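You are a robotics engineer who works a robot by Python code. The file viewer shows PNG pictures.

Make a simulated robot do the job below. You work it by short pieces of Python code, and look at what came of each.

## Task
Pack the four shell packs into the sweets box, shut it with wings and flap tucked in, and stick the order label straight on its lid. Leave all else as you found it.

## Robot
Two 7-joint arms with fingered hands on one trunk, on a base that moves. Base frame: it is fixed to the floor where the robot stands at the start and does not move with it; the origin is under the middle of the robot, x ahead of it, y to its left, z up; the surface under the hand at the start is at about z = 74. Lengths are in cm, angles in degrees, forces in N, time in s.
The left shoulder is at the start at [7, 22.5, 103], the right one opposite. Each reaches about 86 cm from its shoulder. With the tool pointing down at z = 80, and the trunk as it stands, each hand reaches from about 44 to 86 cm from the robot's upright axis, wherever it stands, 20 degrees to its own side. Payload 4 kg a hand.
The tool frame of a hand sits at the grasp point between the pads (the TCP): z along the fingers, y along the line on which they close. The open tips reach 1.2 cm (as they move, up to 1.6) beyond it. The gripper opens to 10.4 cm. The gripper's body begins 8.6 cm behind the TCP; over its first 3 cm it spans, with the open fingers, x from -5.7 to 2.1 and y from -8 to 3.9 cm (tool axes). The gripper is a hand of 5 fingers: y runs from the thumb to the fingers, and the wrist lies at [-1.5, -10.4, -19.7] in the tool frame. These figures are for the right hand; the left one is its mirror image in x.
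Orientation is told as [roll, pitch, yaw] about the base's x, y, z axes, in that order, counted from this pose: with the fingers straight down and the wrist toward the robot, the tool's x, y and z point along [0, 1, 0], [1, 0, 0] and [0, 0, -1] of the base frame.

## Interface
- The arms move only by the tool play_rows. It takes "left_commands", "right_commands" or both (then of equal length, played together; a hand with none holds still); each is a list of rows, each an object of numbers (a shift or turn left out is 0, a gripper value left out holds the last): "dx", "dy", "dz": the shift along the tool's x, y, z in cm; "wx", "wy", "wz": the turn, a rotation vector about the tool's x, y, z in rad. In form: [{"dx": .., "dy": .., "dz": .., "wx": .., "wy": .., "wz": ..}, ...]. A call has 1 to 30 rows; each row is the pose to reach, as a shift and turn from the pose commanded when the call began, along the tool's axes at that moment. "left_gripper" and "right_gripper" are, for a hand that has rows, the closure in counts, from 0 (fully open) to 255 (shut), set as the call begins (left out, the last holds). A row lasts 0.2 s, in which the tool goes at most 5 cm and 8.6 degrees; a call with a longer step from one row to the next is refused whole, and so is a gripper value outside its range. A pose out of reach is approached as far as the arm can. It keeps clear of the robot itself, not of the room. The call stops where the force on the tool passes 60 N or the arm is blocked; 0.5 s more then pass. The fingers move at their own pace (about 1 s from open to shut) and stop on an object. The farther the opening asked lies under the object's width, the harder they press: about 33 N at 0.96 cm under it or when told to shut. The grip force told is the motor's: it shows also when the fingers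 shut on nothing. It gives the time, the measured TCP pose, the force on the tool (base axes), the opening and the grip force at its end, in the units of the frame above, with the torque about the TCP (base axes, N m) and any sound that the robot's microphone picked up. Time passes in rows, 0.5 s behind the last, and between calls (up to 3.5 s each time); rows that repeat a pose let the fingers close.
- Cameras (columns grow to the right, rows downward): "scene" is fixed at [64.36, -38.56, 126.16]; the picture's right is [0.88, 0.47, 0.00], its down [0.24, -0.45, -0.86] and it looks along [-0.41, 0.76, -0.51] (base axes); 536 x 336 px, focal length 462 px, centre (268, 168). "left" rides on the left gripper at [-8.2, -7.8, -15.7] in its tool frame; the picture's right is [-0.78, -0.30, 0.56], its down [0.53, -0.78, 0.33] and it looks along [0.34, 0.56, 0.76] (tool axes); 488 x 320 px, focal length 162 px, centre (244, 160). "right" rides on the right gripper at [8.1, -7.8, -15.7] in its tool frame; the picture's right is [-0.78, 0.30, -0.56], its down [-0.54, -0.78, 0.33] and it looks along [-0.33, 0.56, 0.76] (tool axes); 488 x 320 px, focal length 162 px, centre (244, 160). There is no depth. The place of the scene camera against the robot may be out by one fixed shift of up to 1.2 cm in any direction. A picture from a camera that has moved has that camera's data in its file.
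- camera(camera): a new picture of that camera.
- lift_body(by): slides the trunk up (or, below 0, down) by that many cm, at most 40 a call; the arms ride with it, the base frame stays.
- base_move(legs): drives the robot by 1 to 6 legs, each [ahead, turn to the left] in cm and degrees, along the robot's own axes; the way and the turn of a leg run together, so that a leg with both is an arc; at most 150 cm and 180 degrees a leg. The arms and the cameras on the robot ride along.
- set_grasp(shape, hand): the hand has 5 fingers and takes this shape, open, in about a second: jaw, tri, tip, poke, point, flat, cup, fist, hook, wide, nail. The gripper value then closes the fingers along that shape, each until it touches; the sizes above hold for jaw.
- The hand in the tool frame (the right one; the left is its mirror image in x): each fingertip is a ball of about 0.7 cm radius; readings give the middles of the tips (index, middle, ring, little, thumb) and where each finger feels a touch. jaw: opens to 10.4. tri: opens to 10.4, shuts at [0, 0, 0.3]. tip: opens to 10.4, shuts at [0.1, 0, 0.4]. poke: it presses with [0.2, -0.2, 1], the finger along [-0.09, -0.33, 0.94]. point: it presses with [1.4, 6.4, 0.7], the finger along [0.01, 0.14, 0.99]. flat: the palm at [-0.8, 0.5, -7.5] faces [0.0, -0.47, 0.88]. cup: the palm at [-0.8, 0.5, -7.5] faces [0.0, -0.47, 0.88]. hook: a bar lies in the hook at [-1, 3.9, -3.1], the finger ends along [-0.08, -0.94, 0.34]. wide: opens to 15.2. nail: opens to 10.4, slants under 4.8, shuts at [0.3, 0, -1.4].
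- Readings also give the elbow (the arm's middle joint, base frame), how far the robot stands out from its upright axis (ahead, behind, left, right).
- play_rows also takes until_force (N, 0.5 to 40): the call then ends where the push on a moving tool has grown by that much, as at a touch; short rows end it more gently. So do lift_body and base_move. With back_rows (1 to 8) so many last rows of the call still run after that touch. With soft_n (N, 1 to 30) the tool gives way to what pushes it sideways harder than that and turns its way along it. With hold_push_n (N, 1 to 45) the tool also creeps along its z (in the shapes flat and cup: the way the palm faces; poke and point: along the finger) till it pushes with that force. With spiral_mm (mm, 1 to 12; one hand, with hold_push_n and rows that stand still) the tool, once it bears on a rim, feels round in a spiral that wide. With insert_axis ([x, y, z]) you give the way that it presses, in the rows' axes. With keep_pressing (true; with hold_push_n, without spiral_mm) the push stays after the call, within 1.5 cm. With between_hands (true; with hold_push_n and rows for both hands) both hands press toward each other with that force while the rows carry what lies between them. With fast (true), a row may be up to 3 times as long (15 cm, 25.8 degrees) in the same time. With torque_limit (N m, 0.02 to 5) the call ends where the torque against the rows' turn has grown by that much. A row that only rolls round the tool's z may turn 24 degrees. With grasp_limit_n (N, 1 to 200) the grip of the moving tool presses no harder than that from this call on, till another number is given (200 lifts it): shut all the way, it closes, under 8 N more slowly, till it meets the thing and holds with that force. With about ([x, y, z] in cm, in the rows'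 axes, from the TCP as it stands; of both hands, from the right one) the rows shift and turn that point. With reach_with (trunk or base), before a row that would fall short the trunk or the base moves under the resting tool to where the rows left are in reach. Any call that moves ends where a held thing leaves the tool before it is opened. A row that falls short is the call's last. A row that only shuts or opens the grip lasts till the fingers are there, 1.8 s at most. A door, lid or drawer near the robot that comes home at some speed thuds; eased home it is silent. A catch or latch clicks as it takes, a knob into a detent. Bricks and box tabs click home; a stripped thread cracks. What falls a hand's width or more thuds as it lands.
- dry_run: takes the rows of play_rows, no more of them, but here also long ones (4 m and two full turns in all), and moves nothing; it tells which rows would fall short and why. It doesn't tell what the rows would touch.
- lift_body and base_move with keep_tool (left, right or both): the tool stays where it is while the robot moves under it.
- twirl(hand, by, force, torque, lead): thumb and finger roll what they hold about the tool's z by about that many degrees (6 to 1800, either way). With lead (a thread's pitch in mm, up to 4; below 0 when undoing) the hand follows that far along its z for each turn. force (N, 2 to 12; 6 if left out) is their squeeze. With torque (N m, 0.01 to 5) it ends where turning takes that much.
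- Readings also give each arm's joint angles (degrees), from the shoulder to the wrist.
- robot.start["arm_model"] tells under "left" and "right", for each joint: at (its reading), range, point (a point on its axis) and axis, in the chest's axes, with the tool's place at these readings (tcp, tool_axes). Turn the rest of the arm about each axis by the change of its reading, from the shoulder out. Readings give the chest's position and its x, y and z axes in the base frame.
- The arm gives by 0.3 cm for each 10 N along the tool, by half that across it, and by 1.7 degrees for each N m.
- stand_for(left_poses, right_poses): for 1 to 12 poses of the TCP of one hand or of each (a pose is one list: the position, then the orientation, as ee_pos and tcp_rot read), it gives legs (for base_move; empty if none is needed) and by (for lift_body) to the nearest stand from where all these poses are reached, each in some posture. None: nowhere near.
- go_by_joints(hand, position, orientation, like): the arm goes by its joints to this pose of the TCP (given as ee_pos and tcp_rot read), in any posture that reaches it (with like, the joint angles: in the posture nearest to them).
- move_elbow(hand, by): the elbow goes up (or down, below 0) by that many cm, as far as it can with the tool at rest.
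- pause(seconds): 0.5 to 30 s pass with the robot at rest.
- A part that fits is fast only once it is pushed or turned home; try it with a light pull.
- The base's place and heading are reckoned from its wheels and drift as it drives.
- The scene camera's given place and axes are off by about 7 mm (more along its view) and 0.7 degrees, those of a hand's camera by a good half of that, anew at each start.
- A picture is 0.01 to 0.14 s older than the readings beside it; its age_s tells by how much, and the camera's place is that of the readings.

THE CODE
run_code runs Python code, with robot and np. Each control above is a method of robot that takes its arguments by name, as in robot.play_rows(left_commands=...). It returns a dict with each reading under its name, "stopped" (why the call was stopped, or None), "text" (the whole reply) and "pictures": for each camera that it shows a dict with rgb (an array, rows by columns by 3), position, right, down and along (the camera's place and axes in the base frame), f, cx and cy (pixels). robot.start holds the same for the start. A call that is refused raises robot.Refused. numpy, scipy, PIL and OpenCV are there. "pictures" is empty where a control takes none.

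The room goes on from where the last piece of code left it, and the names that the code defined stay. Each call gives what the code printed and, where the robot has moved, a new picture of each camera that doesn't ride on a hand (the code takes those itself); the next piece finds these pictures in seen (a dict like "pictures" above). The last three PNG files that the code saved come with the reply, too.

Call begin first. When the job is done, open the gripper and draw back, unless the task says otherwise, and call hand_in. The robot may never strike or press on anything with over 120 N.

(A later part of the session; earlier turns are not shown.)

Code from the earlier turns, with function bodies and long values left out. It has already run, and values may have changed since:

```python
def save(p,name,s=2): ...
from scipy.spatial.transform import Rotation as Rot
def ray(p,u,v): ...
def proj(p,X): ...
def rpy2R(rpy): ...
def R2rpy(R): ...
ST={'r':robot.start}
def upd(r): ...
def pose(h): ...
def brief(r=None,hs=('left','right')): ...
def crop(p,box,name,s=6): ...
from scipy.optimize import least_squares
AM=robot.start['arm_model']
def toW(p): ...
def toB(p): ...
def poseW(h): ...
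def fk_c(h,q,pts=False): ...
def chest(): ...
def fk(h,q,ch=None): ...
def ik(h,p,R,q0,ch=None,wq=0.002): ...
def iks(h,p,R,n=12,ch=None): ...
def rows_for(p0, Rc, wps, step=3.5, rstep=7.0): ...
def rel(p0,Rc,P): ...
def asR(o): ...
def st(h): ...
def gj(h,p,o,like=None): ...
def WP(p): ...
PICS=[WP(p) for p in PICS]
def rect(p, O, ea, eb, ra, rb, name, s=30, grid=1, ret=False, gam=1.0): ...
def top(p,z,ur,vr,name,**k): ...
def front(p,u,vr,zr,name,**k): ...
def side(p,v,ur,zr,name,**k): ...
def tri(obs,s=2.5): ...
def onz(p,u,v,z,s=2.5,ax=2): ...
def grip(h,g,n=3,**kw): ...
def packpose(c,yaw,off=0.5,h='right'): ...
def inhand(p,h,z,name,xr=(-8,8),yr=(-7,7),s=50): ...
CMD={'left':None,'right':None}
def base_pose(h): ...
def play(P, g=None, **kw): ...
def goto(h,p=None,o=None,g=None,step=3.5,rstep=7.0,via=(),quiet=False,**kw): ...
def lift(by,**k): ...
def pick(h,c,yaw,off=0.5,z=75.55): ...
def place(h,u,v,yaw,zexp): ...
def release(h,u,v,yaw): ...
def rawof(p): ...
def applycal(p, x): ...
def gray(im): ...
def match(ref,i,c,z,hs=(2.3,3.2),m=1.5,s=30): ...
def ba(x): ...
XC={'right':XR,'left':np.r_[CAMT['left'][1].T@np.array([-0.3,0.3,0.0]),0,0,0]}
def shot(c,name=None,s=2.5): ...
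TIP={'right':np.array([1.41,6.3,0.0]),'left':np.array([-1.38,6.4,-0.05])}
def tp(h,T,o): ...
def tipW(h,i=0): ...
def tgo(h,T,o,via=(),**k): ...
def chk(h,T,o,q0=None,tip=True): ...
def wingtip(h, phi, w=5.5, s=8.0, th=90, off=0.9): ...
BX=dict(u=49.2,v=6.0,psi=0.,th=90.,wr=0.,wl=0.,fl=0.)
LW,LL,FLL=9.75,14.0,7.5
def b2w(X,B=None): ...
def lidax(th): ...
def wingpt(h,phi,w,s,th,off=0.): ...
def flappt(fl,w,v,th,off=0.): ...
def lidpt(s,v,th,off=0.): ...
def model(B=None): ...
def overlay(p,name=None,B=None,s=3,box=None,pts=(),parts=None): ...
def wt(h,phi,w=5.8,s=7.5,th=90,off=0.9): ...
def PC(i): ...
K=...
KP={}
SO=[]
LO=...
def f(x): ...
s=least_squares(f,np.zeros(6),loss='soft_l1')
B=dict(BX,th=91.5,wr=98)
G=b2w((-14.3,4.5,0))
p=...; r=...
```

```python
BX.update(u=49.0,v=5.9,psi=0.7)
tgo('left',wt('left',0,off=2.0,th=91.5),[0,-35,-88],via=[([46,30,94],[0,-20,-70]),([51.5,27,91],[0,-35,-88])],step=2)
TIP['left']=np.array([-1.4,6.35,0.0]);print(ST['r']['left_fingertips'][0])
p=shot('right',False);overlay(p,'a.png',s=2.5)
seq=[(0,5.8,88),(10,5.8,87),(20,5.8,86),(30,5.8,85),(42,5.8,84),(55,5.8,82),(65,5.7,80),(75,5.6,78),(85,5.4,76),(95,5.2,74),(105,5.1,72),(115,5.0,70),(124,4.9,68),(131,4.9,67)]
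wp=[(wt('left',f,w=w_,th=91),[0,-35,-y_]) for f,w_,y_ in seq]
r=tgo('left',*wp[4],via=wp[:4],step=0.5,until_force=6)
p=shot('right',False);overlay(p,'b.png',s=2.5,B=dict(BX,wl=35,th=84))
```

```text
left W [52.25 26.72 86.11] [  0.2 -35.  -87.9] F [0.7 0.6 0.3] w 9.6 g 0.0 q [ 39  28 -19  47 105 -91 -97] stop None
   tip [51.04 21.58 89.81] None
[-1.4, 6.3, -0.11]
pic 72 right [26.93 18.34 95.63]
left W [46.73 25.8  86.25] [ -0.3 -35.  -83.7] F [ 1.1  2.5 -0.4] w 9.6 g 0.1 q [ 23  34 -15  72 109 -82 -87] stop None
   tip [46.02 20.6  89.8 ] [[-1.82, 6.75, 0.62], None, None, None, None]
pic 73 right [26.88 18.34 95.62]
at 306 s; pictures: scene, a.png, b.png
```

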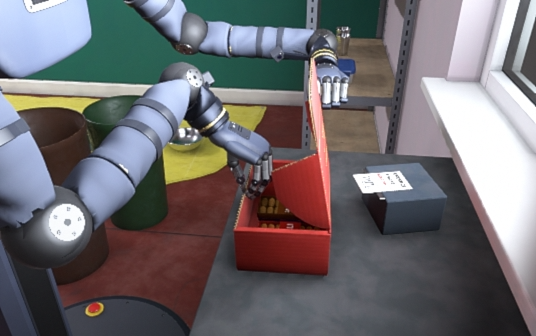

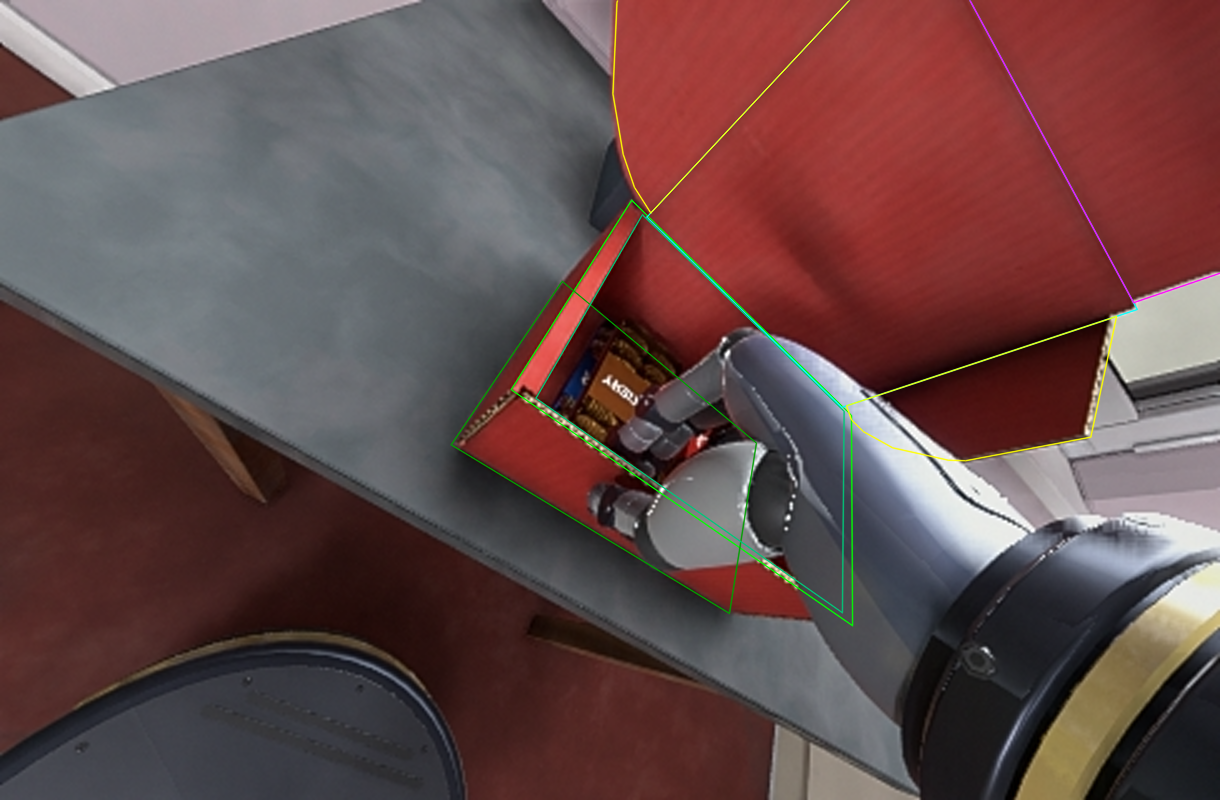

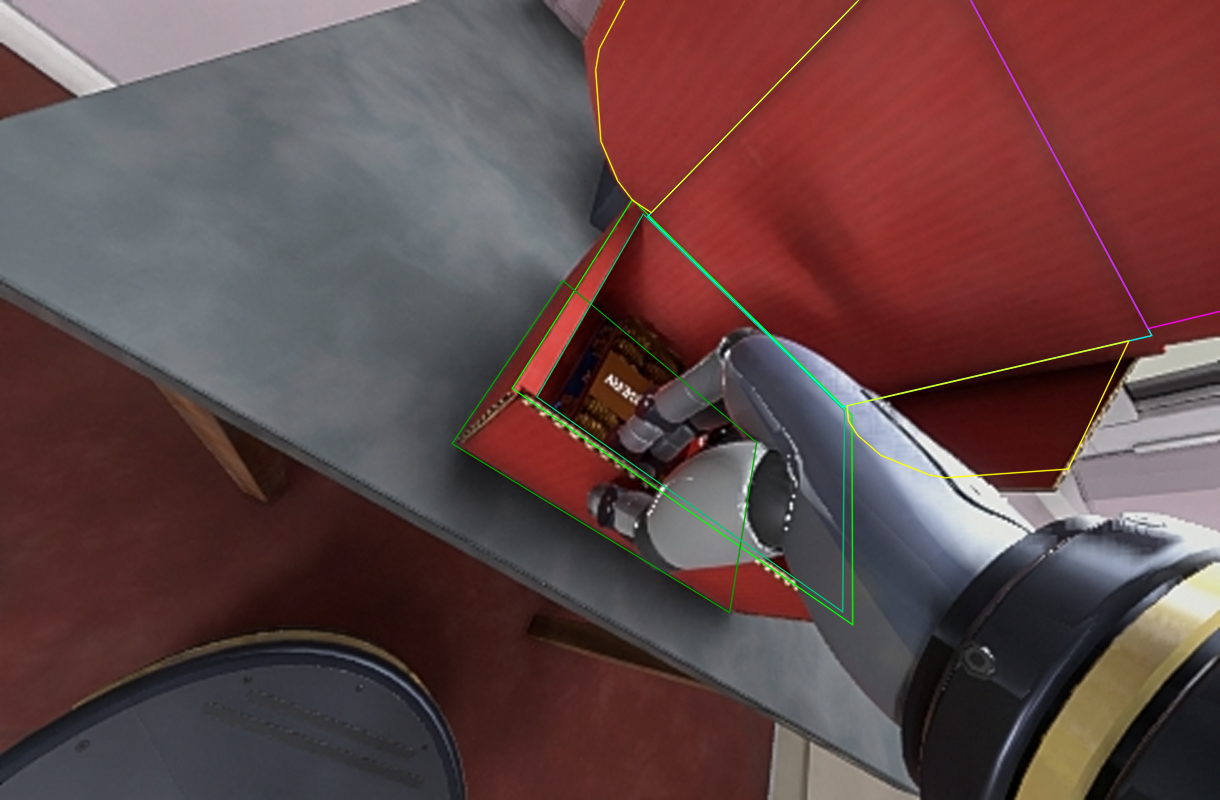

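```python
r=tgo('left',*wp[-1],via=wp[5:-1],step=0.5,until_force=7)
r=upd(robot.pause(seconds=1.5));print(toW(r['left_wrist_force']),r.get('left_touch'))
p=shot('left',False);overlay(p,'a.png',s=2.5,B=dict(BX,wl=131))
wb=wp[::-1][1:9]
r=tgo('left',*wb[-1],via=wb[:-1],step=0.8,until_force=7)
r=upd(robot.pause(seconds=2))
p=shot('right',False);overlay(p,'b.png',s=2.5,B=dict(BX,wl=92))
p=shot('scene',False);overlay(p,'c.png',s=4,B=dict(BX,wl=92),box='auto')
```

```text
left W [44.13 18.41 86.38] [ -0.1 -35.2 -67. ] F [-0.5  2.3 -0.1] w 9.6 g 0.1 q [  7  32 -13  98  96 -56 -69] stop None
   tip [44.83 13.12 89.91] [[-0.99, 6.85, 0.6], None, None, None, None]
[-0.51  1.79 -1.  ] [[-0.97, 7.01, 0.53], None, None, None, None]
pic 74 left [31.04 29.18 94.54]
left W [45.52 25.02 86.32] [ -0.3 -35.1 -81.7] F [-0.2  0.2  0.1] w 0.03 g 0.0 q [ 19  35 -13  78 108 -78 -85] stop None
   tip [44.84 19.68 89.91] None
pic 75 right [27.03 18.32 95.66]
pic 76 scene [ 46.53 -60.08 126.28]
at 318 s; pictures: scene, a.png, b.png, c.png
```

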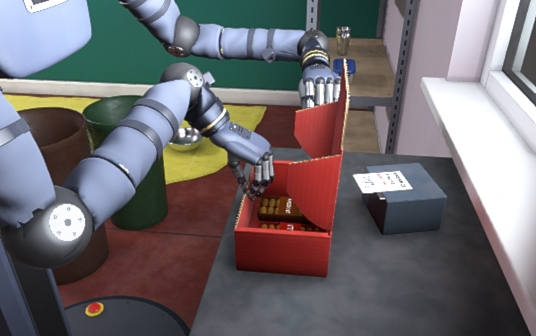

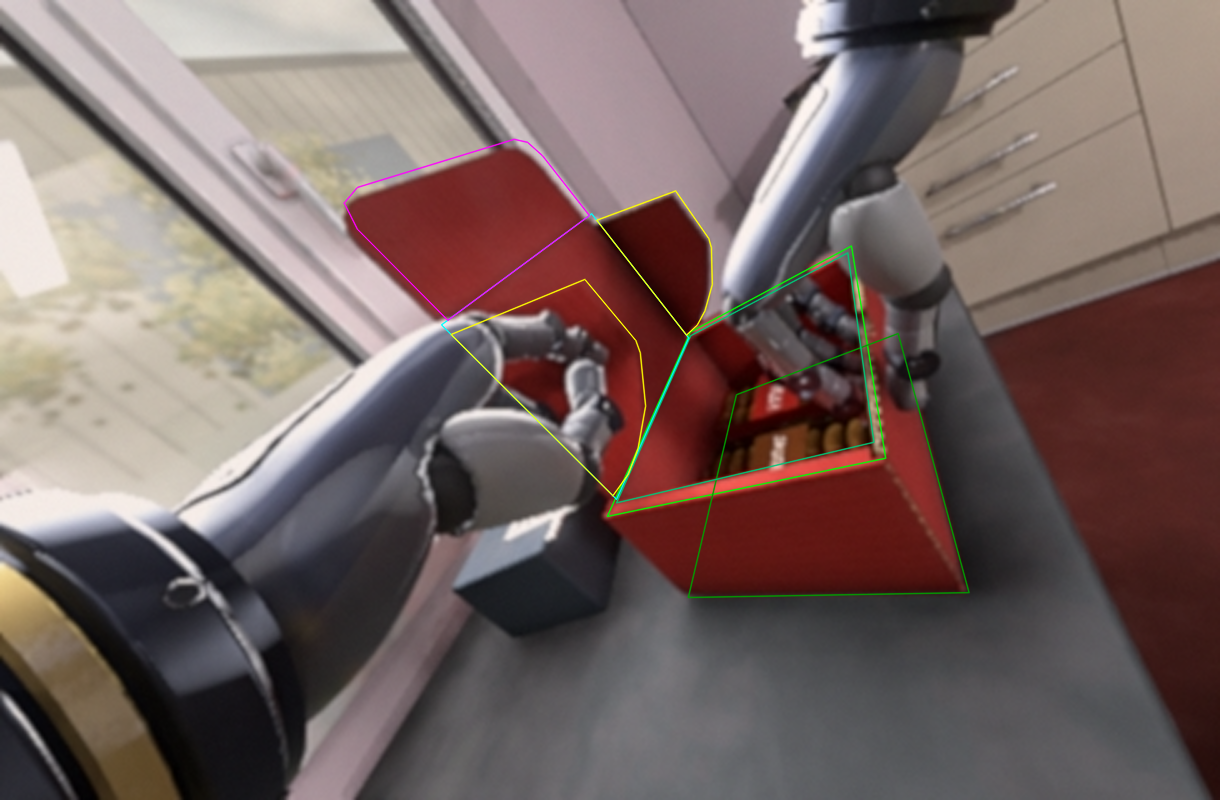

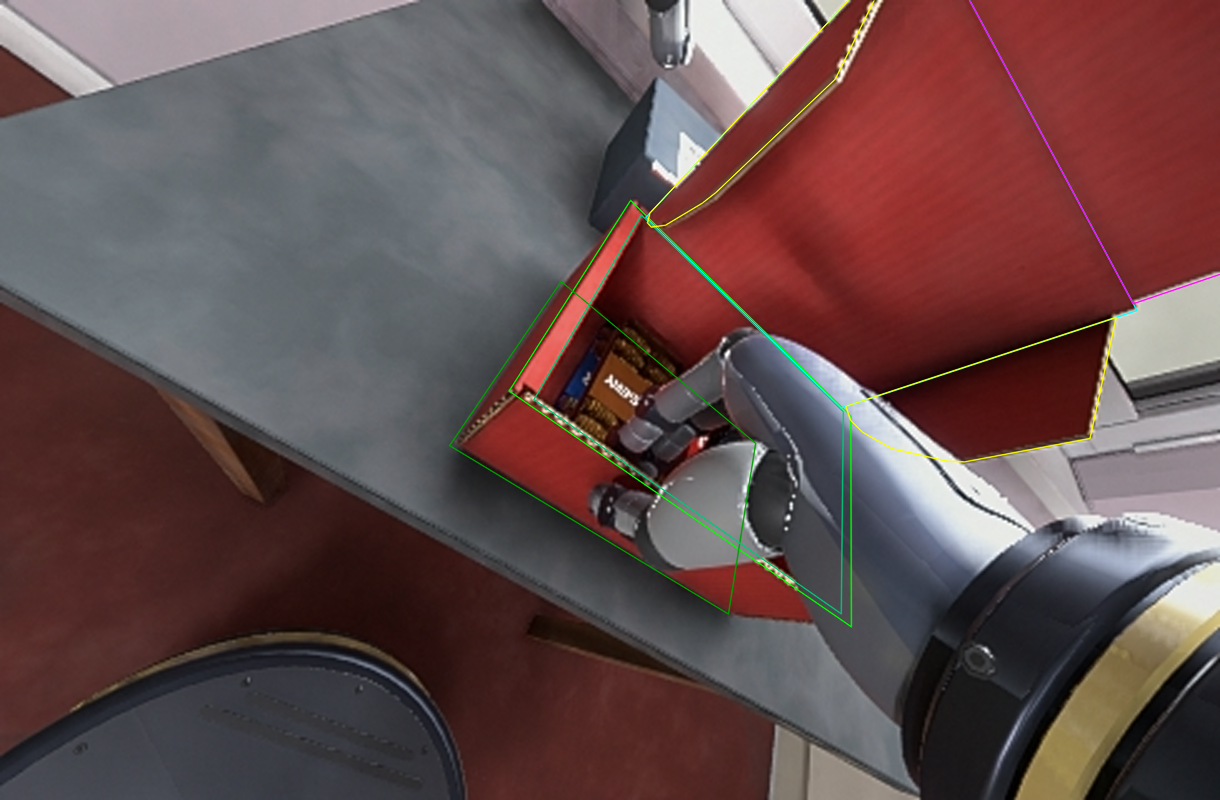

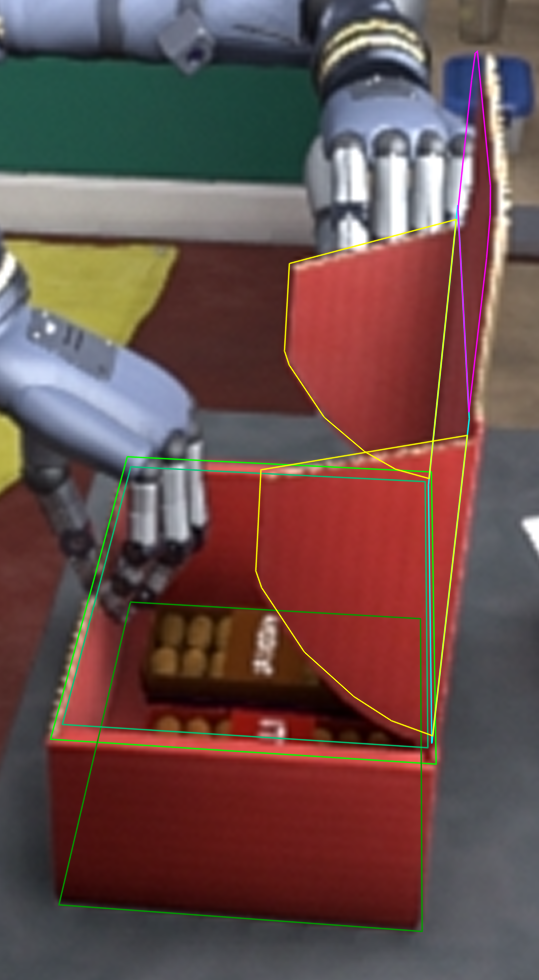

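```python
BX.update(th=92,wl=93,wr=97)
def lt(th,s=12.3,v=7.6,off=0.9): return b2w(lidpt(s,v,th,off))
tgo('left',lt(92,off=1.8),[0,-30,-89],via=[([48,20.5,92],[0,-35,-85]),([51.5,19,94.7],[0,-30,-89])],step=1.5,until_force=3)
wp=[(lt(t),[0,-30,-89]) for t in [92,86,80,75,70]]
r=tgo('left',*wp[-1],via=wp[:-1],step=0.5,until_force=7)
r=upd(robot.pause(seconds=1));print(toW(r['left_wrist_force']),toW(r['right_wrist_force']))
if not r['stopped']:
    wp=[(lt(t),[0,-30,-89]) for t in [66,62,58,55]]
    r=tgo('left',*wp[-1],via=wp[:-1],step=0.4,until_force=4)
    r=upd(robot.pause(seconds=1));print(toW(r['left_wrist_force']),toW(r['right_wrist_force']))
p=shot('right',False);overlay(p,'b.png',s=2.5,B=dict(BX,th=55))
p=shot('scene',False);overlay(p,'c.png',s=4,B=dict(BX,th=55),box='auto')
```

```text
left W [52.46 18.85 91.34] [ -0.2 -29.9 -88.7] F [ 0.2 -0.5  0.1] w 0.03 g 0.1 q [ 40  27 -24  66 102 -83 -79] stop None
   tip [51.15 13.32 94.44] None
left W [46.89 19.05 91.09] [ -0.1 -30.1 -88.4] F [ 1.7 -0.4  1.8] w 9.63 g 0.0 q [ 29  32 -21  82 102 -80 -74] stop None
   tip [45.6  13.52 94.2 ] [[-1.9, 6.15, 0.14], None, None, None, None]
[ 2.26 -0.52  0.5 ] [-0.77 -0.35  4.7 ]
left W [44.1  18.87 89.92] [ -0.4 -30.1 -88.4] F [ 1.3 -0.   1.5] w 9.62 g 0.1 q [ 23  34 -20  88 102 -78 -73] stop None
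   tip [42.82 13.5  93.06] [[-1.79, 6.06, 0.33], None, None, None, None]
[2.19 1.   0.8 ] [-1.87 -0.15  5.4 ]
pic 77 right [27.01 18.29 95.66]
pic 78 scene [ 46.53 -60.08 126.28]
at 332 s; pictures: scene, b.png, c.png
```

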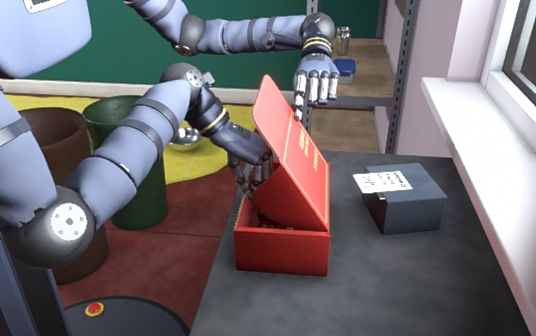

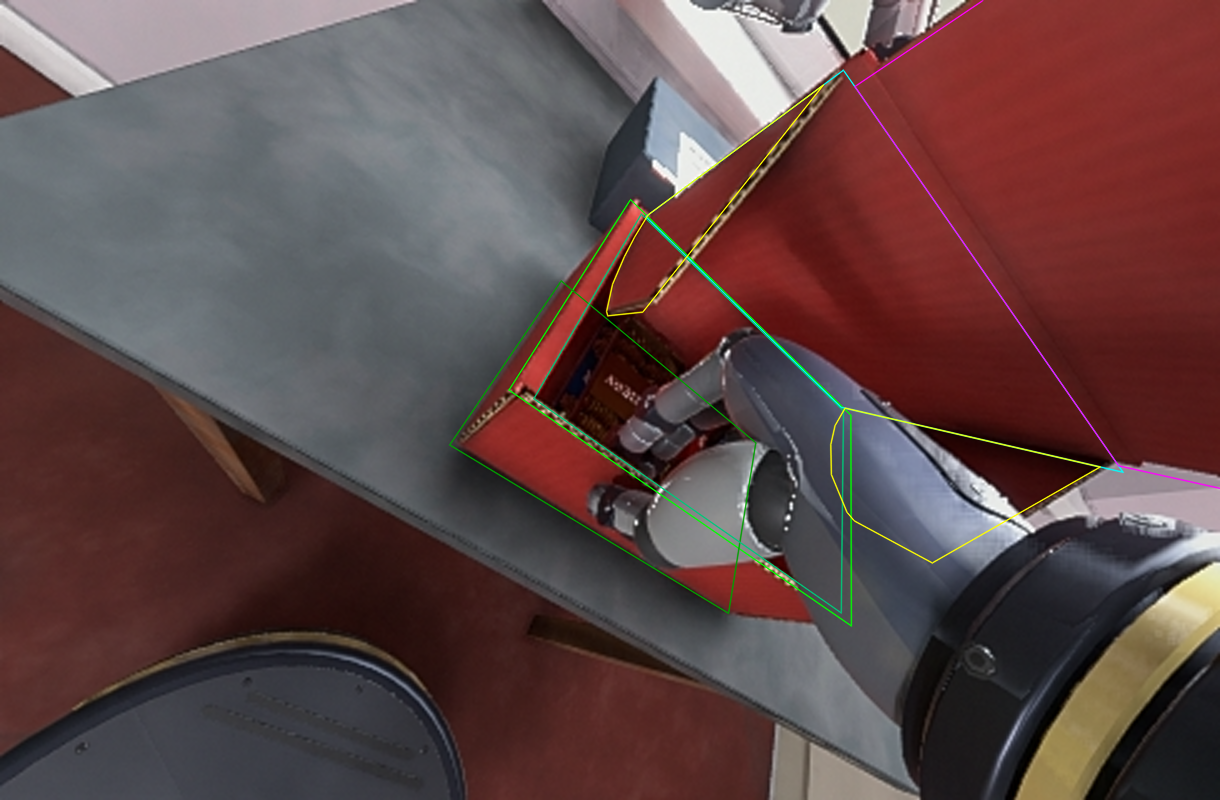

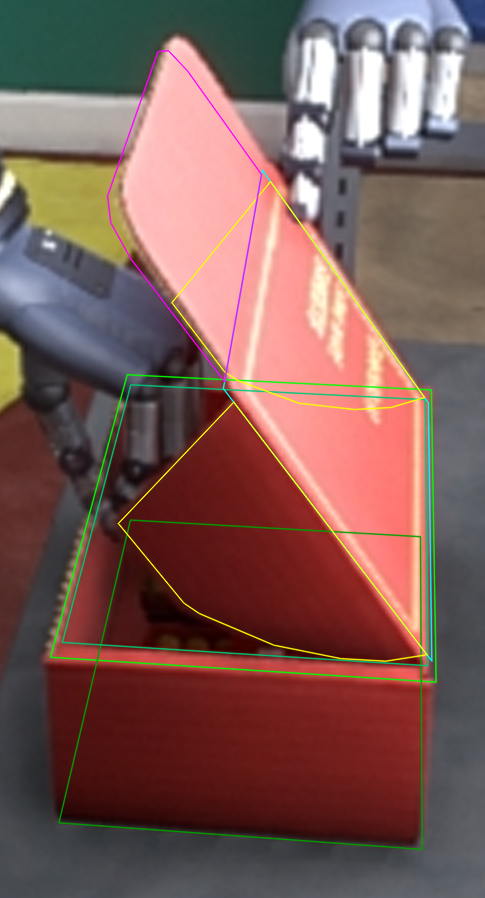

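```python
r=tgo('left',lt(52.5),[0,-28,-89],step=0.4,until_force=4)
goto('right',[34.7,10.3,80.25],[0,0,3],step=0.1,quiet=True)
grip('right',200,n=4)
r=goto('right',[34.3,10.3,84.0],[0,0,3],step=0.6,until_force=2.5)
if not r['stopped']:
    r=goto('right',[29,8,84.5],[0,0,3],step=0.8,until_force=2.5)
r=upd(robot.pause(seconds=0.6));print(toW(r['left_wrist_force']),r.get('left_touch'))
p=shot('right',False);overlay(p,'b.png',s=2.5,B=dict(BX,th=54))
p=shot('scene',False);overlay(p,'c.png',s=4,B=dict(BX,th=54),box='auto')
```

```text
left W [43.57 19.08 89.75] [ -0.2 -28.2 -88.5] F [1.2 0.1 0.6] w 9.6 g 0.1 q [ 23  35 -21  90 101 -77 -72] stop None
   tip [42.32 13.54 92.77] [[-1.81, 6.19, 0.22], None, None, None, None]
right W [34.38 10.2  83.8 ] [-0.3  0.2  2.8] F [ 0.2  0.5 -0.6] w 2.32 g 0.1 q [ 28   9 -70 112  -5 -99  66] stop None
right W [29.07  7.95 84.38] [-0.4  0.2  2.8] F [ 0.6 -0.1  0. ] w 2.32 g 0.1 q [  24   13  -74  122   -9 -104   69] stop None
[0.3  0.53 0.2 ] [[-1.92, 6.11, 0.31], None, None, None, None]
pic 79 right [21.49 16.16 99.93]
pic 80 scene [ 46.53 -60.08 126.28]
at 341 s; pictures: scene, b.png, c.png
```

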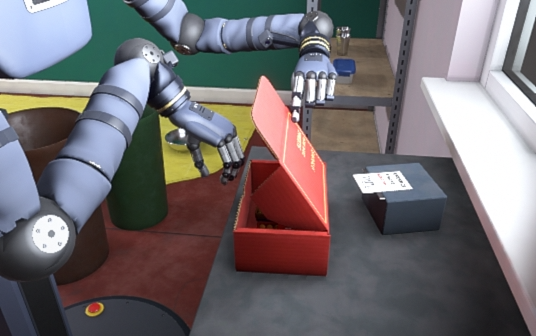

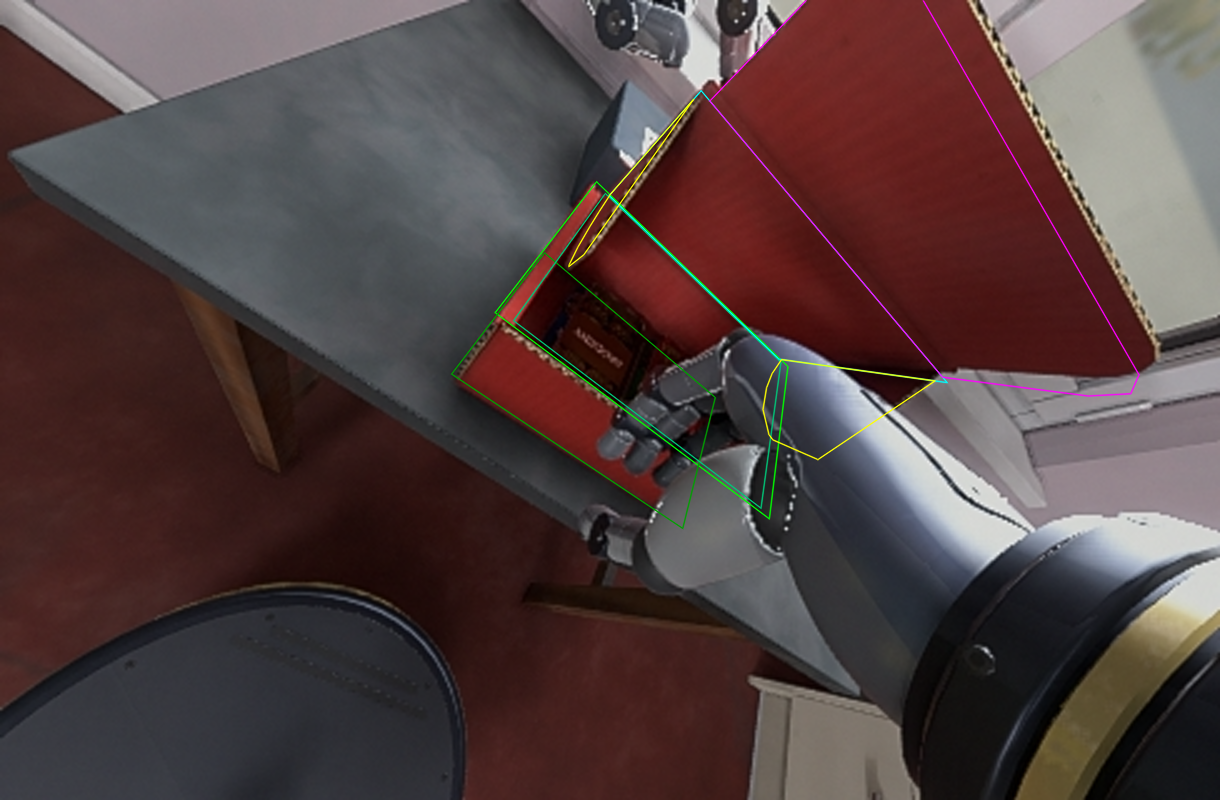

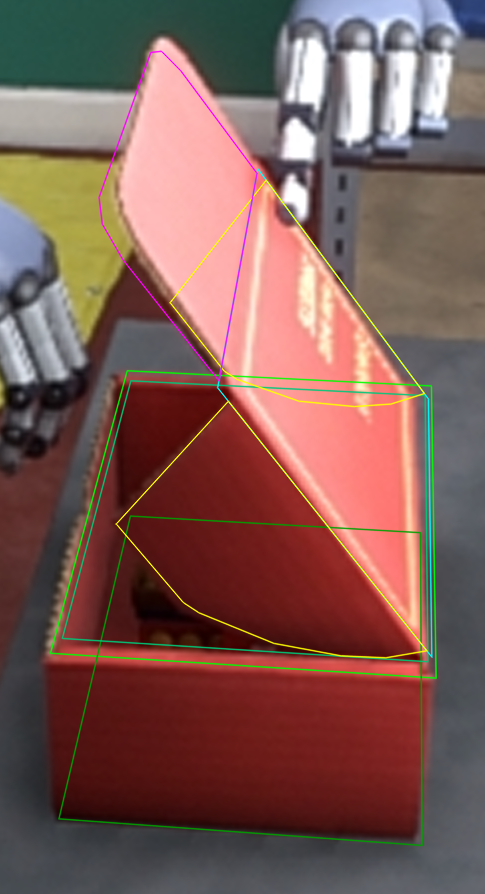

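```python
goto('right',[32,-16,88],[0,-20,50],via=[([28,-6,85],[0,0,15])],step=2.5)
wp=[(lt(t,s=s_),[0,p_,-89]) for t,s_,p_ in [(47,12.15,-26),(42,12.0,-24),(36,11.9,-22),(30,11.8,-20),(24,11.8,-17)]]
r=tgo('left',*wp[-1],via=wp[:-1],step=0.4,until_force=5)
r=upd(robot.pause(seconds=1));print(toW(r['left_wrist_force']),r.get('left_touch'))
p=shot('right',False);overlay(p,'b.png',s=2.5,B=dict(BX,th=25))
p=shot('scene',False);overlay(p,'c.png',s=4,B=dict(BX,th=25),box='auto')
```

```text
right W [ 31.86 -15.84  87.88] [  0.3 -19.9  49.6] F [-0.6  0.7  0.6] w 2.32 g 0.0 q [ 36  84 -79 129  34  -5  24] stop None
left W [39.98 19.33 86.26] [  0.  -17.1 -89.2] F [-0.7 -0.6  2.3] w 9.59 g 0.0 q [ 19  38 -25  99  91 -74 -66] stop None
   tip [38.67 13.31 88.14] [[-1.65, 6.23, 0.42], None, None, None, None]
[-0.58 -0.42  1.9 ] [[-1.57, 5.98, 0.55], None, None, None, None]
pic 81 right [ 17.56 -19.71 100.02]
pic 82 scene [ 46.53 -60.08 126.28]
at 348 s; pictures: scene, b.png, c.png
```

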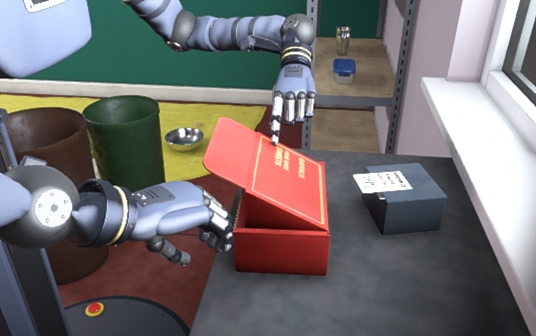

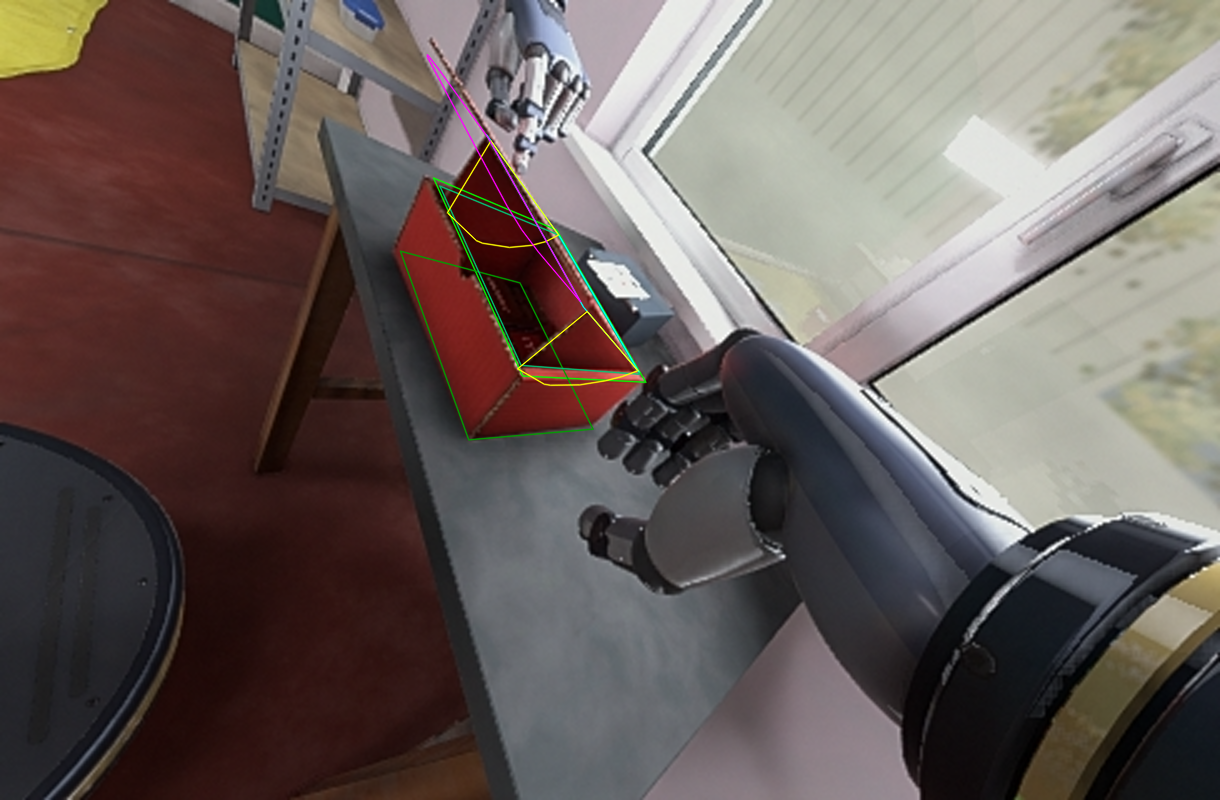

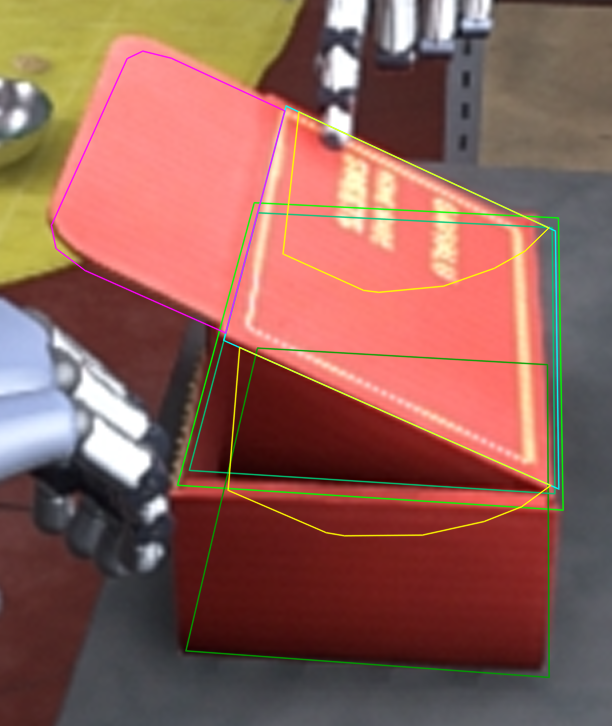

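```python
BX.update(u=48.55,v=6.0,psi=2.5)
wp=[(lt(t,s=11.5),[0,p_,-89]) for t,p_ in [(30,-20),(38,-22),(46,-25),(54,-27),(62,-28),(70,-28)]]
r=tgo('left',*wp[-1],via=wp[:-1],step=0.7,until_force=5)
r=upd(robot.pause(seconds=2));print(toW(r['left_wrist_force']),r.get('left_touch'))
p=shot('right',False);overlay(p,'b.png',s=4,B=dict(BX,th=50),box='auto')
p=shot('scene',False);overlay(p,'c.png',s=4,B=dict(BX,th=50),box='auto')
```

```text
left W [46.46 19.1  90.44] [ -0.1 -28.  -88.8] F [ 0.3 -0.1  0.1] w 9.59 g 0.1 q [ 29  32 -22  84 101 -80 -73] stop None
   tip [45.11 13.53 93.49] None
[ 0.36 -0.46  0.6 ] None
pic 83 right [ 17.58 -19.7  100.03]
pic 84 scene [ 46.53 -60.08 126.28]
at 354 s; pictures: scene, b.png, c.png
```

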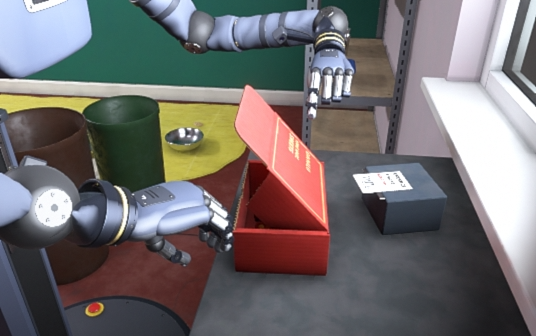

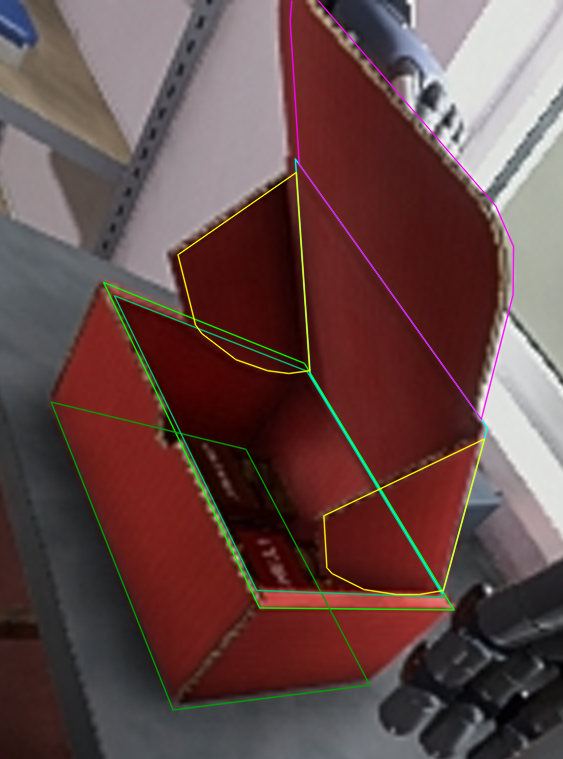

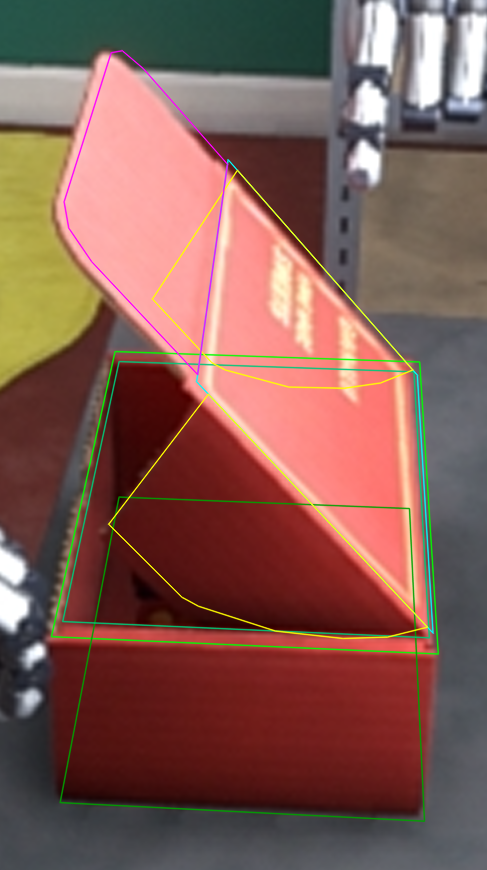

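```python
BX.update(th=48.5)
c,C=chest()
def chkb(h,p,o,back,turn,dz,q0):
    Cn=Rot.from_euler('z',turn,degrees=True).as_matrix()@C
    ch=(c+[-back,0,dz],Cn);q,e=ik(h,p,rpy2R(o),q0,ch);P=fk(h,q,ch)[2]
    rg=np.array(AM[h]['range']);print('  ',h,p,o,q.round(),round(e,2),'el',P[3].round(),'wr',P[5].round(),'mg',np.min(np.minimum(q-rg[:,0],rg[:,1]-q)).round())
for back,turn,dz in [(0,0,0),(8,0,-5),(10,10,-5),(12,15,-8)]:
    print(back,turn,dz)
    chkb('right',[50.2,3,81],[0,-20,92],back,turn,dz,[40,25,-40,70,100,-80,-70])
    for p_,o_ in [([35.3,2.4,97.5],[0,-50,2]),([32.4,2.3,90],[0,-75,2]),([32,2.3,84],[0,-45,2])]:
        chkb('left',p_,o_,back,turn,dz,[10,25,-55,110,0,-10,30])
```

```text
0 0 0
   right [50.2, 3, 81] [0, -20, 92] [ 42.  16. -43.  59.  93. -69. -81.] 0.0 el [ 24. -25. 100.] wr [ 52. -14.  96.] mg 39.0
   left [35.3, 2.4, 97.5] [0, -50, 2] [-10.   1. -59. 123. -80. -63.  58.] 0.0 el [-3. 27. 90.] wr [ 13.   3. 102.] mg 21.0
   left [32.4, 2.3, 90] [0, -75, 2] [-37. -21. -26.  95.  -1.  49. -33.] 0.0 el [-15.  16.  97.] wr [11.  3. 85.] mg 2.0
   left [32, 2.3, 84] [0, -45, 2] [ -8.   9. -66. 106. -83. -70.  82.] 0.0 el [-2. 32. 90.] wr [11.  3. 91.] mg 32.0
8 0 -5
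   right [50.2, 3, 81] [0, -20, 92] [ 59.   6. -42.  30.  96. -76. -91.] 0.0 el [ 22. -19. 102.] wr [ 52. -14.  96.] mg 28.0
   left [35.3, 2.4, 97.5] [0, -50, 2] [ -1.  -9. -47. 121. -66. -58.  43.] 0.0 el [-5. 21. 85.] wr [ 13.   3. 102.] mg 14.0
   left [32.4, 2.3, 90] [0, -75, 2] [   4.    9.  -64.  100. -105.  -68.   95.] 0.0 el [-3. 31. 85.] wr [11.  3. 85.] mg 32.0
   left [32, 2.3, 84] [0, -45, 2] [ -4.   2. -54. 109. -74. -60.  68.] 0.0 el [-7. 28. 85.] wr [11.  3. 91.] mg 25.0
10 10 -5
   right [50.2, 3, 81] [0, -20, 92] [ 53.  20. -38.  42.  98. -75. -86.] 0.0 el [ 22. -21. 100.] wr [ 52. -14.  96.] mg 40.0
   left [35.3, 2.4, 97.5] [0, -50, 2] [  4. -14. -51. 111. -61. -54.  42.] 0.0 el [-7. 20. 86.] wr [ 13.   3. 102.] mg 9.0
   left [32.4, 2.3, 90] [0, -75, 2] [ 17.   5. -77.  92. -95. -71.  97.] 0.0 el [-2. 31. 86.] wr [11.  3. 85.] mg 28.0
   left [32, 2.3, 84] [0, -45, 2] [  1.  -3. -57. 101. -70. -54.  66.] 0.0 el [-10.  26.  85.] wr [11.  3. 91.] mg 20.0
12 15 -8
   right [50.2, 3, 81] [0, -20, 92] [ 52.  27. -35.  47.  99. -76. -82.] 0.0 el [ 22. -22.  98.] wr [ 52. -14.  96.] mg 39.0
   left [35.3, 2.4, 97.5] [0, -50, 2] [ 10. -19. -52. 107. -56. -55.  38.] 0.0 el [-7. 19. 85.] wr [ 13.   3. 102.] mg 4.0
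   left [32.4, 2.3, 90] [0, -75, 2] [ 21.   1. -77.  91. -91. -66.  94.] 0.0 el [-4. 31. 84.] wr [11.  3. 85.] mg 24.0
   left [32, 2.3, 84] [0, -45, 2] [  3.  -9. -56. 100. -65. -51.  58.] 0.0 el [-12.  23.  83.] wr [11.  3. 91.] mg 14.0
at 354 s; pictures: none, as the robot has not moved
```

```python
goto('left',[42,30,94],[0,-25,-70],via=[([47,27,92],None)])
goto('right',[40,-20,88],[0,-20,70])
r=upd(robot.base_move(legs=[[-7,0]],keep_tool='both'));print(r['stopped'],r['robot x, y, heading']);CMD['left']=CMD['right']=None
lift(-4,keep_tool='both')
r=upd(robot.set_grasp(shape='jaw',hand='left'))
goto('right',[51.5,-12,85],[0,-20,92],g=255,grasp_limit_n=20)
r=ST['r'];print(r['right_fingertips'])
p=shot('right',False);overlay(p,'b.png',s=4,box='auto')
p2=shot('left',False);overlay(p2,'a.png',s=4,box='auto')
```

```text
left W [42.04 29.95 93.88] [ -0.1 -25.  -69.9] F [0.2 0.5 0.2] w 9.59 g 0.1 q [  8  50  -5 103 104 -67 -61] stop None
right W [ 40.02 -19.89  87.76] [  0.1 -19.9  69.6] F [-0.1 -0.9 -0.7] w 2.32 g 0.0 q [  9  57 -20 101 107 -57 -68] stop None
None [-13.22, 1.17, 19.6]
chest [-12.24   5.68 118.94] None
right W [ 51.46 -11.98  84.88] [  0.1 -20.2  92. ] F [-0.5 -0.   0.4] w 0.0 g 20.0 q [ 62  18 -38  27  98 -89 -98] stop None
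[[0.97, 0.27, 0.28], [-0.98, 0.24, 0.27], [-2.68, 0.4, 0.13], [-4.3, 0.6, -1.3], [0.01, 0.18, -0.02]]
pic 85 right [ 43.43 -24.48  97.  ]
pic 86 left [ 30.03  39.66 104.57]
at 365 s; pictures: scene, b.png, a.png
```

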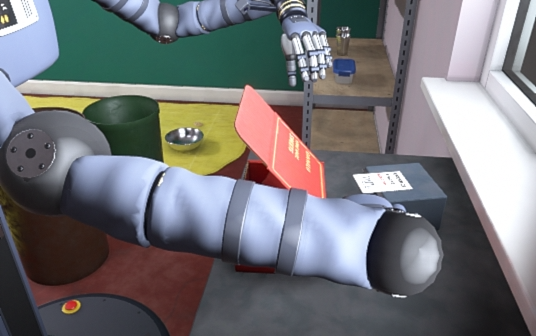

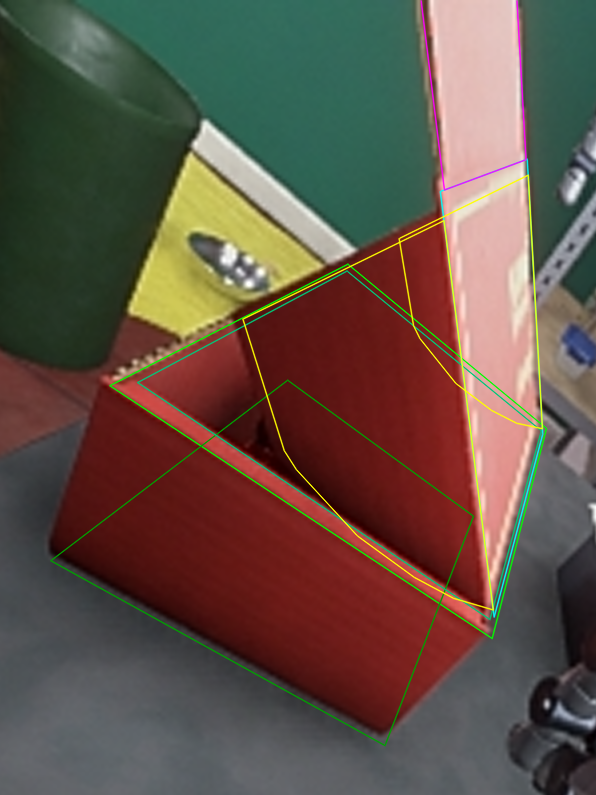

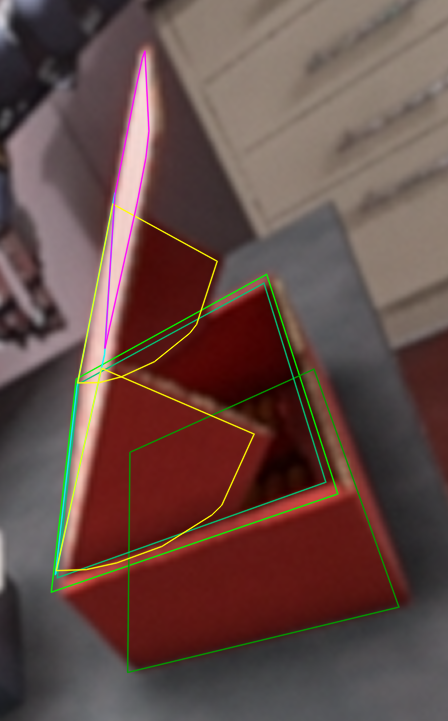

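```python
def cropoff(p,B,s=4):
    allp=[np.array([proj(p,x) for x in V])*s for k,V in model(B).items() if np.min((V-p['position'])@p['along'])>=0.5]
    return np.maximum(np.vstack(allp).min(0)-50,0).astype(int)
FEAT={'FRT':lambda B:(-14.45,-11,0),'FRB':lambda B:(-14.45,-11,-8.45),'FLT':lambda B:(-14.45,11,0),'FLB':lambda B:(-14.45,11,-8.45),
'BRT':lambda B:(0.15,-11,0),'BRB':lambda B:(0.15,-11,-8.45),'BLT':lambda B:(0.15,11,0),'BLB':lambda B:(0.15,11,-8.45),
'LR':lambda B:lidpt(LL,-LW,B['th']),'LL':lambda B:lidpt(LL,LW,B['th']),
'WR':lambda B:wingpt('right',B['wr'],7.1,10.9,B['th']),'WL':lambda B:wingpt('left',B['wl'],7.1,10.9,B['th']),
'FR':lambda B:flappt(B['fl'],FLL,-7.4,B['th']),'FL':lambda B:flappt(B['fl'],FLL,7.4,B['th'])}
def fitbox(obs,keys=('u','v','psi'),B0=None):
    B0=dict(B0 or BX)
    def f(x):
        B=dict(B0,**dict(zip(keys,x)));r=[]
        for p,n,uv in obs: r+=list(proj(p,b2w(FEAT[n](B),B))-uv)
        return np.array(r)
    s=least_squares(f,[B0[k] for k in keys],loss='soft_l1');B=dict(B0,**{k:round(float(x),2) for k,x in zip(keys,s.x)});print(B,s.fun.round(1));return B
def picks(p,B,d,s=4,auto=True):
    o=cropoff(p,B,s) if auto else np.zeros(2);return [(p,n,(np.array(uv)+o)/s) for n,uv in d.items()]
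ob=picks(p,BX,dict(FRT=(101,379),FRB=(48,548),BRB=(386,736),BRT=(490,630),WR=(232,318)))+picks(p2,BX,dict(FLT=(353,490),FLB=(412,600),BLB=(133,668),BLT=(60,592),WL=(272,433)))
BX=fitbox(ob,('u','v','psi','th'))
overlay(p,'b.png',s=4,box='auto');overlay(p2,'a.png',s=4,box='auto')
```

```text
{'u': 48.13, 'v': 6.29, 'psi': 3.44, 'th': 47.28, 'wr': 97, 'wl': 93, 'fl': 0.0} [ 0.7  0.2 -0.6  2.  -0.9  0.4 -0.4 -0.  -0.2 -0.1 -0.1 -0.1  0.2  1.1  0.7  1.6 -0.2  0.3 -0.2  0. ]
at 365 s; pictures: b.png, a.png
```

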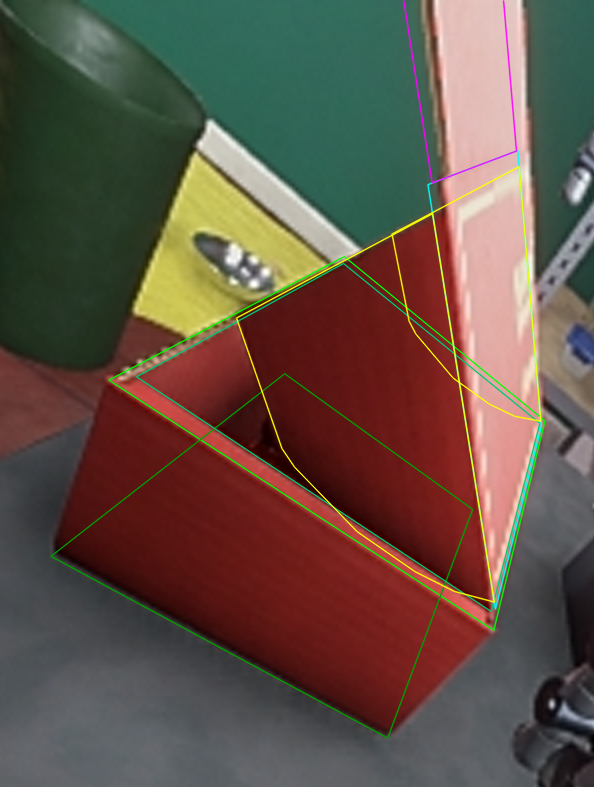

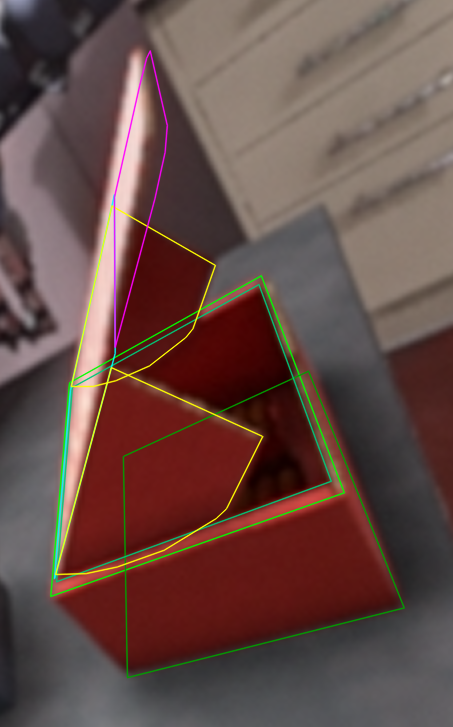

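```python
BX['th']=48.2
ps=BX['psi']
goto('right',b2w((3.0,-3,-1.6)),[0,-20,90+ps],via=[(b2w((3.2,-12,-0.5)),[0,-20,90+ps])],step=1.5,until_force=3)
r=goto('right',b2w((1.95,-3,-1.6)),[0,-20,90+ps],step=0.2,until_force=2);print(r.get('right_touch'))
def fp(th,fl,w,v=-3.,off=0.): return b2w(flappt(fl,w,v,th,off))
pre=fp(48.2,0,11)
print(pre)
q=chk('left',pre,[0,-48,ps],q0=[0,0,-55,115,-70,-60,50],tip=False)
P_=rows_for(*base_pose('left'),[([36,27,101],rpy2R([0,-35,-45])),([31.5,14,102],rpy2R([0,-45,-15])),(pre,rpy2R([0,-48,ps]))])
print(len(P_));print(robot.dry_run(left_commands=rel(*base_pose('left'),P_))['text'])
```

```text
right W [51.15  3.56 80.82] [ -0.1 -20.1  93.7] F [ 0.2 -0.8 -0.7] w 0.0 g 20.3 q [ 60   3 -40  23  95 -77 -96] stop None
right W [50.19  3.34 80.75] [ -0.2 -19.9  93.6] F [0.2 0.3 0.1] w 0.0 g 20.2 q [ 56   6 -41  33  94 -76 -91] stop None
[[1.8, 0.92, -1.06], None, None, None, None]
[ 31.68   2.3  101.04]
left [ 31.68   2.3  101.04] [0, -48, 3.44] [ -1.  -9. -56. 127. -69. -70.  39.] 0.0 elbow [-4. 21. 86.] wrist [ 10.   2. 106.]
13
left hand would fall short: row 7, 8, 9, 10, 11, 12, 13 (row 7: joint 4 at its end (1 is at the shoulder); short by 1.8 cm and 4.0 degrees; another posture of the arm reaches the last pose; with reach_with the robot looks for a place from which the rows are in reach)
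left fingertips at the last pose, as now bent (base frame): [[32.6, 14.3, 105.2], [32.1, 15.9, 105.2], [31.3, 17.3, 105.4], [29.1, 18.1, 106.6], [25.2, 11.6, 96.5]]
at 373 s; pictures: scene
```

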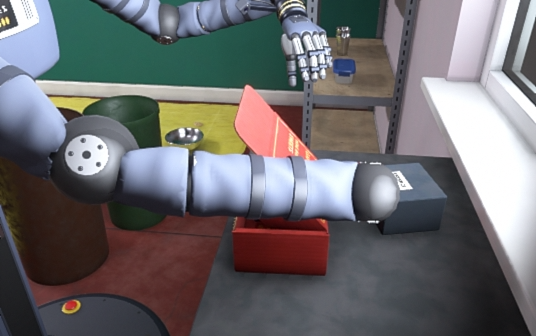

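```python
pre=fp(48.2,0,10)
WPS=[([36,28,91],rpy2R([0,-25,-45])),([29,17,88],rpy2R([0,-30,-15])),([28,2.3,90],rpy2R([0,-35,ps])),([28.5,2.3,98],rpy2R([0,-45,ps])),(pre,rpy2R([0,-48,ps]))]
P_=rows_for(*base_pose('left'),WPS)
print(len(P_));d=robot.dry_run(left_commands=rel(*base_pose('left'),P_));print(d['text'])
```

```text
19
every row is in reach
left fingertips at the last pose, as now bent (base frame): [[33.2, 14.5, 104.5], [32.7, 16.2, 104.4], [31.9, 17.5, 104.6], [29.7, 18.3, 105.8], [25.8, 11.9, 95.8]]
at 373 s; pictures: scene
```

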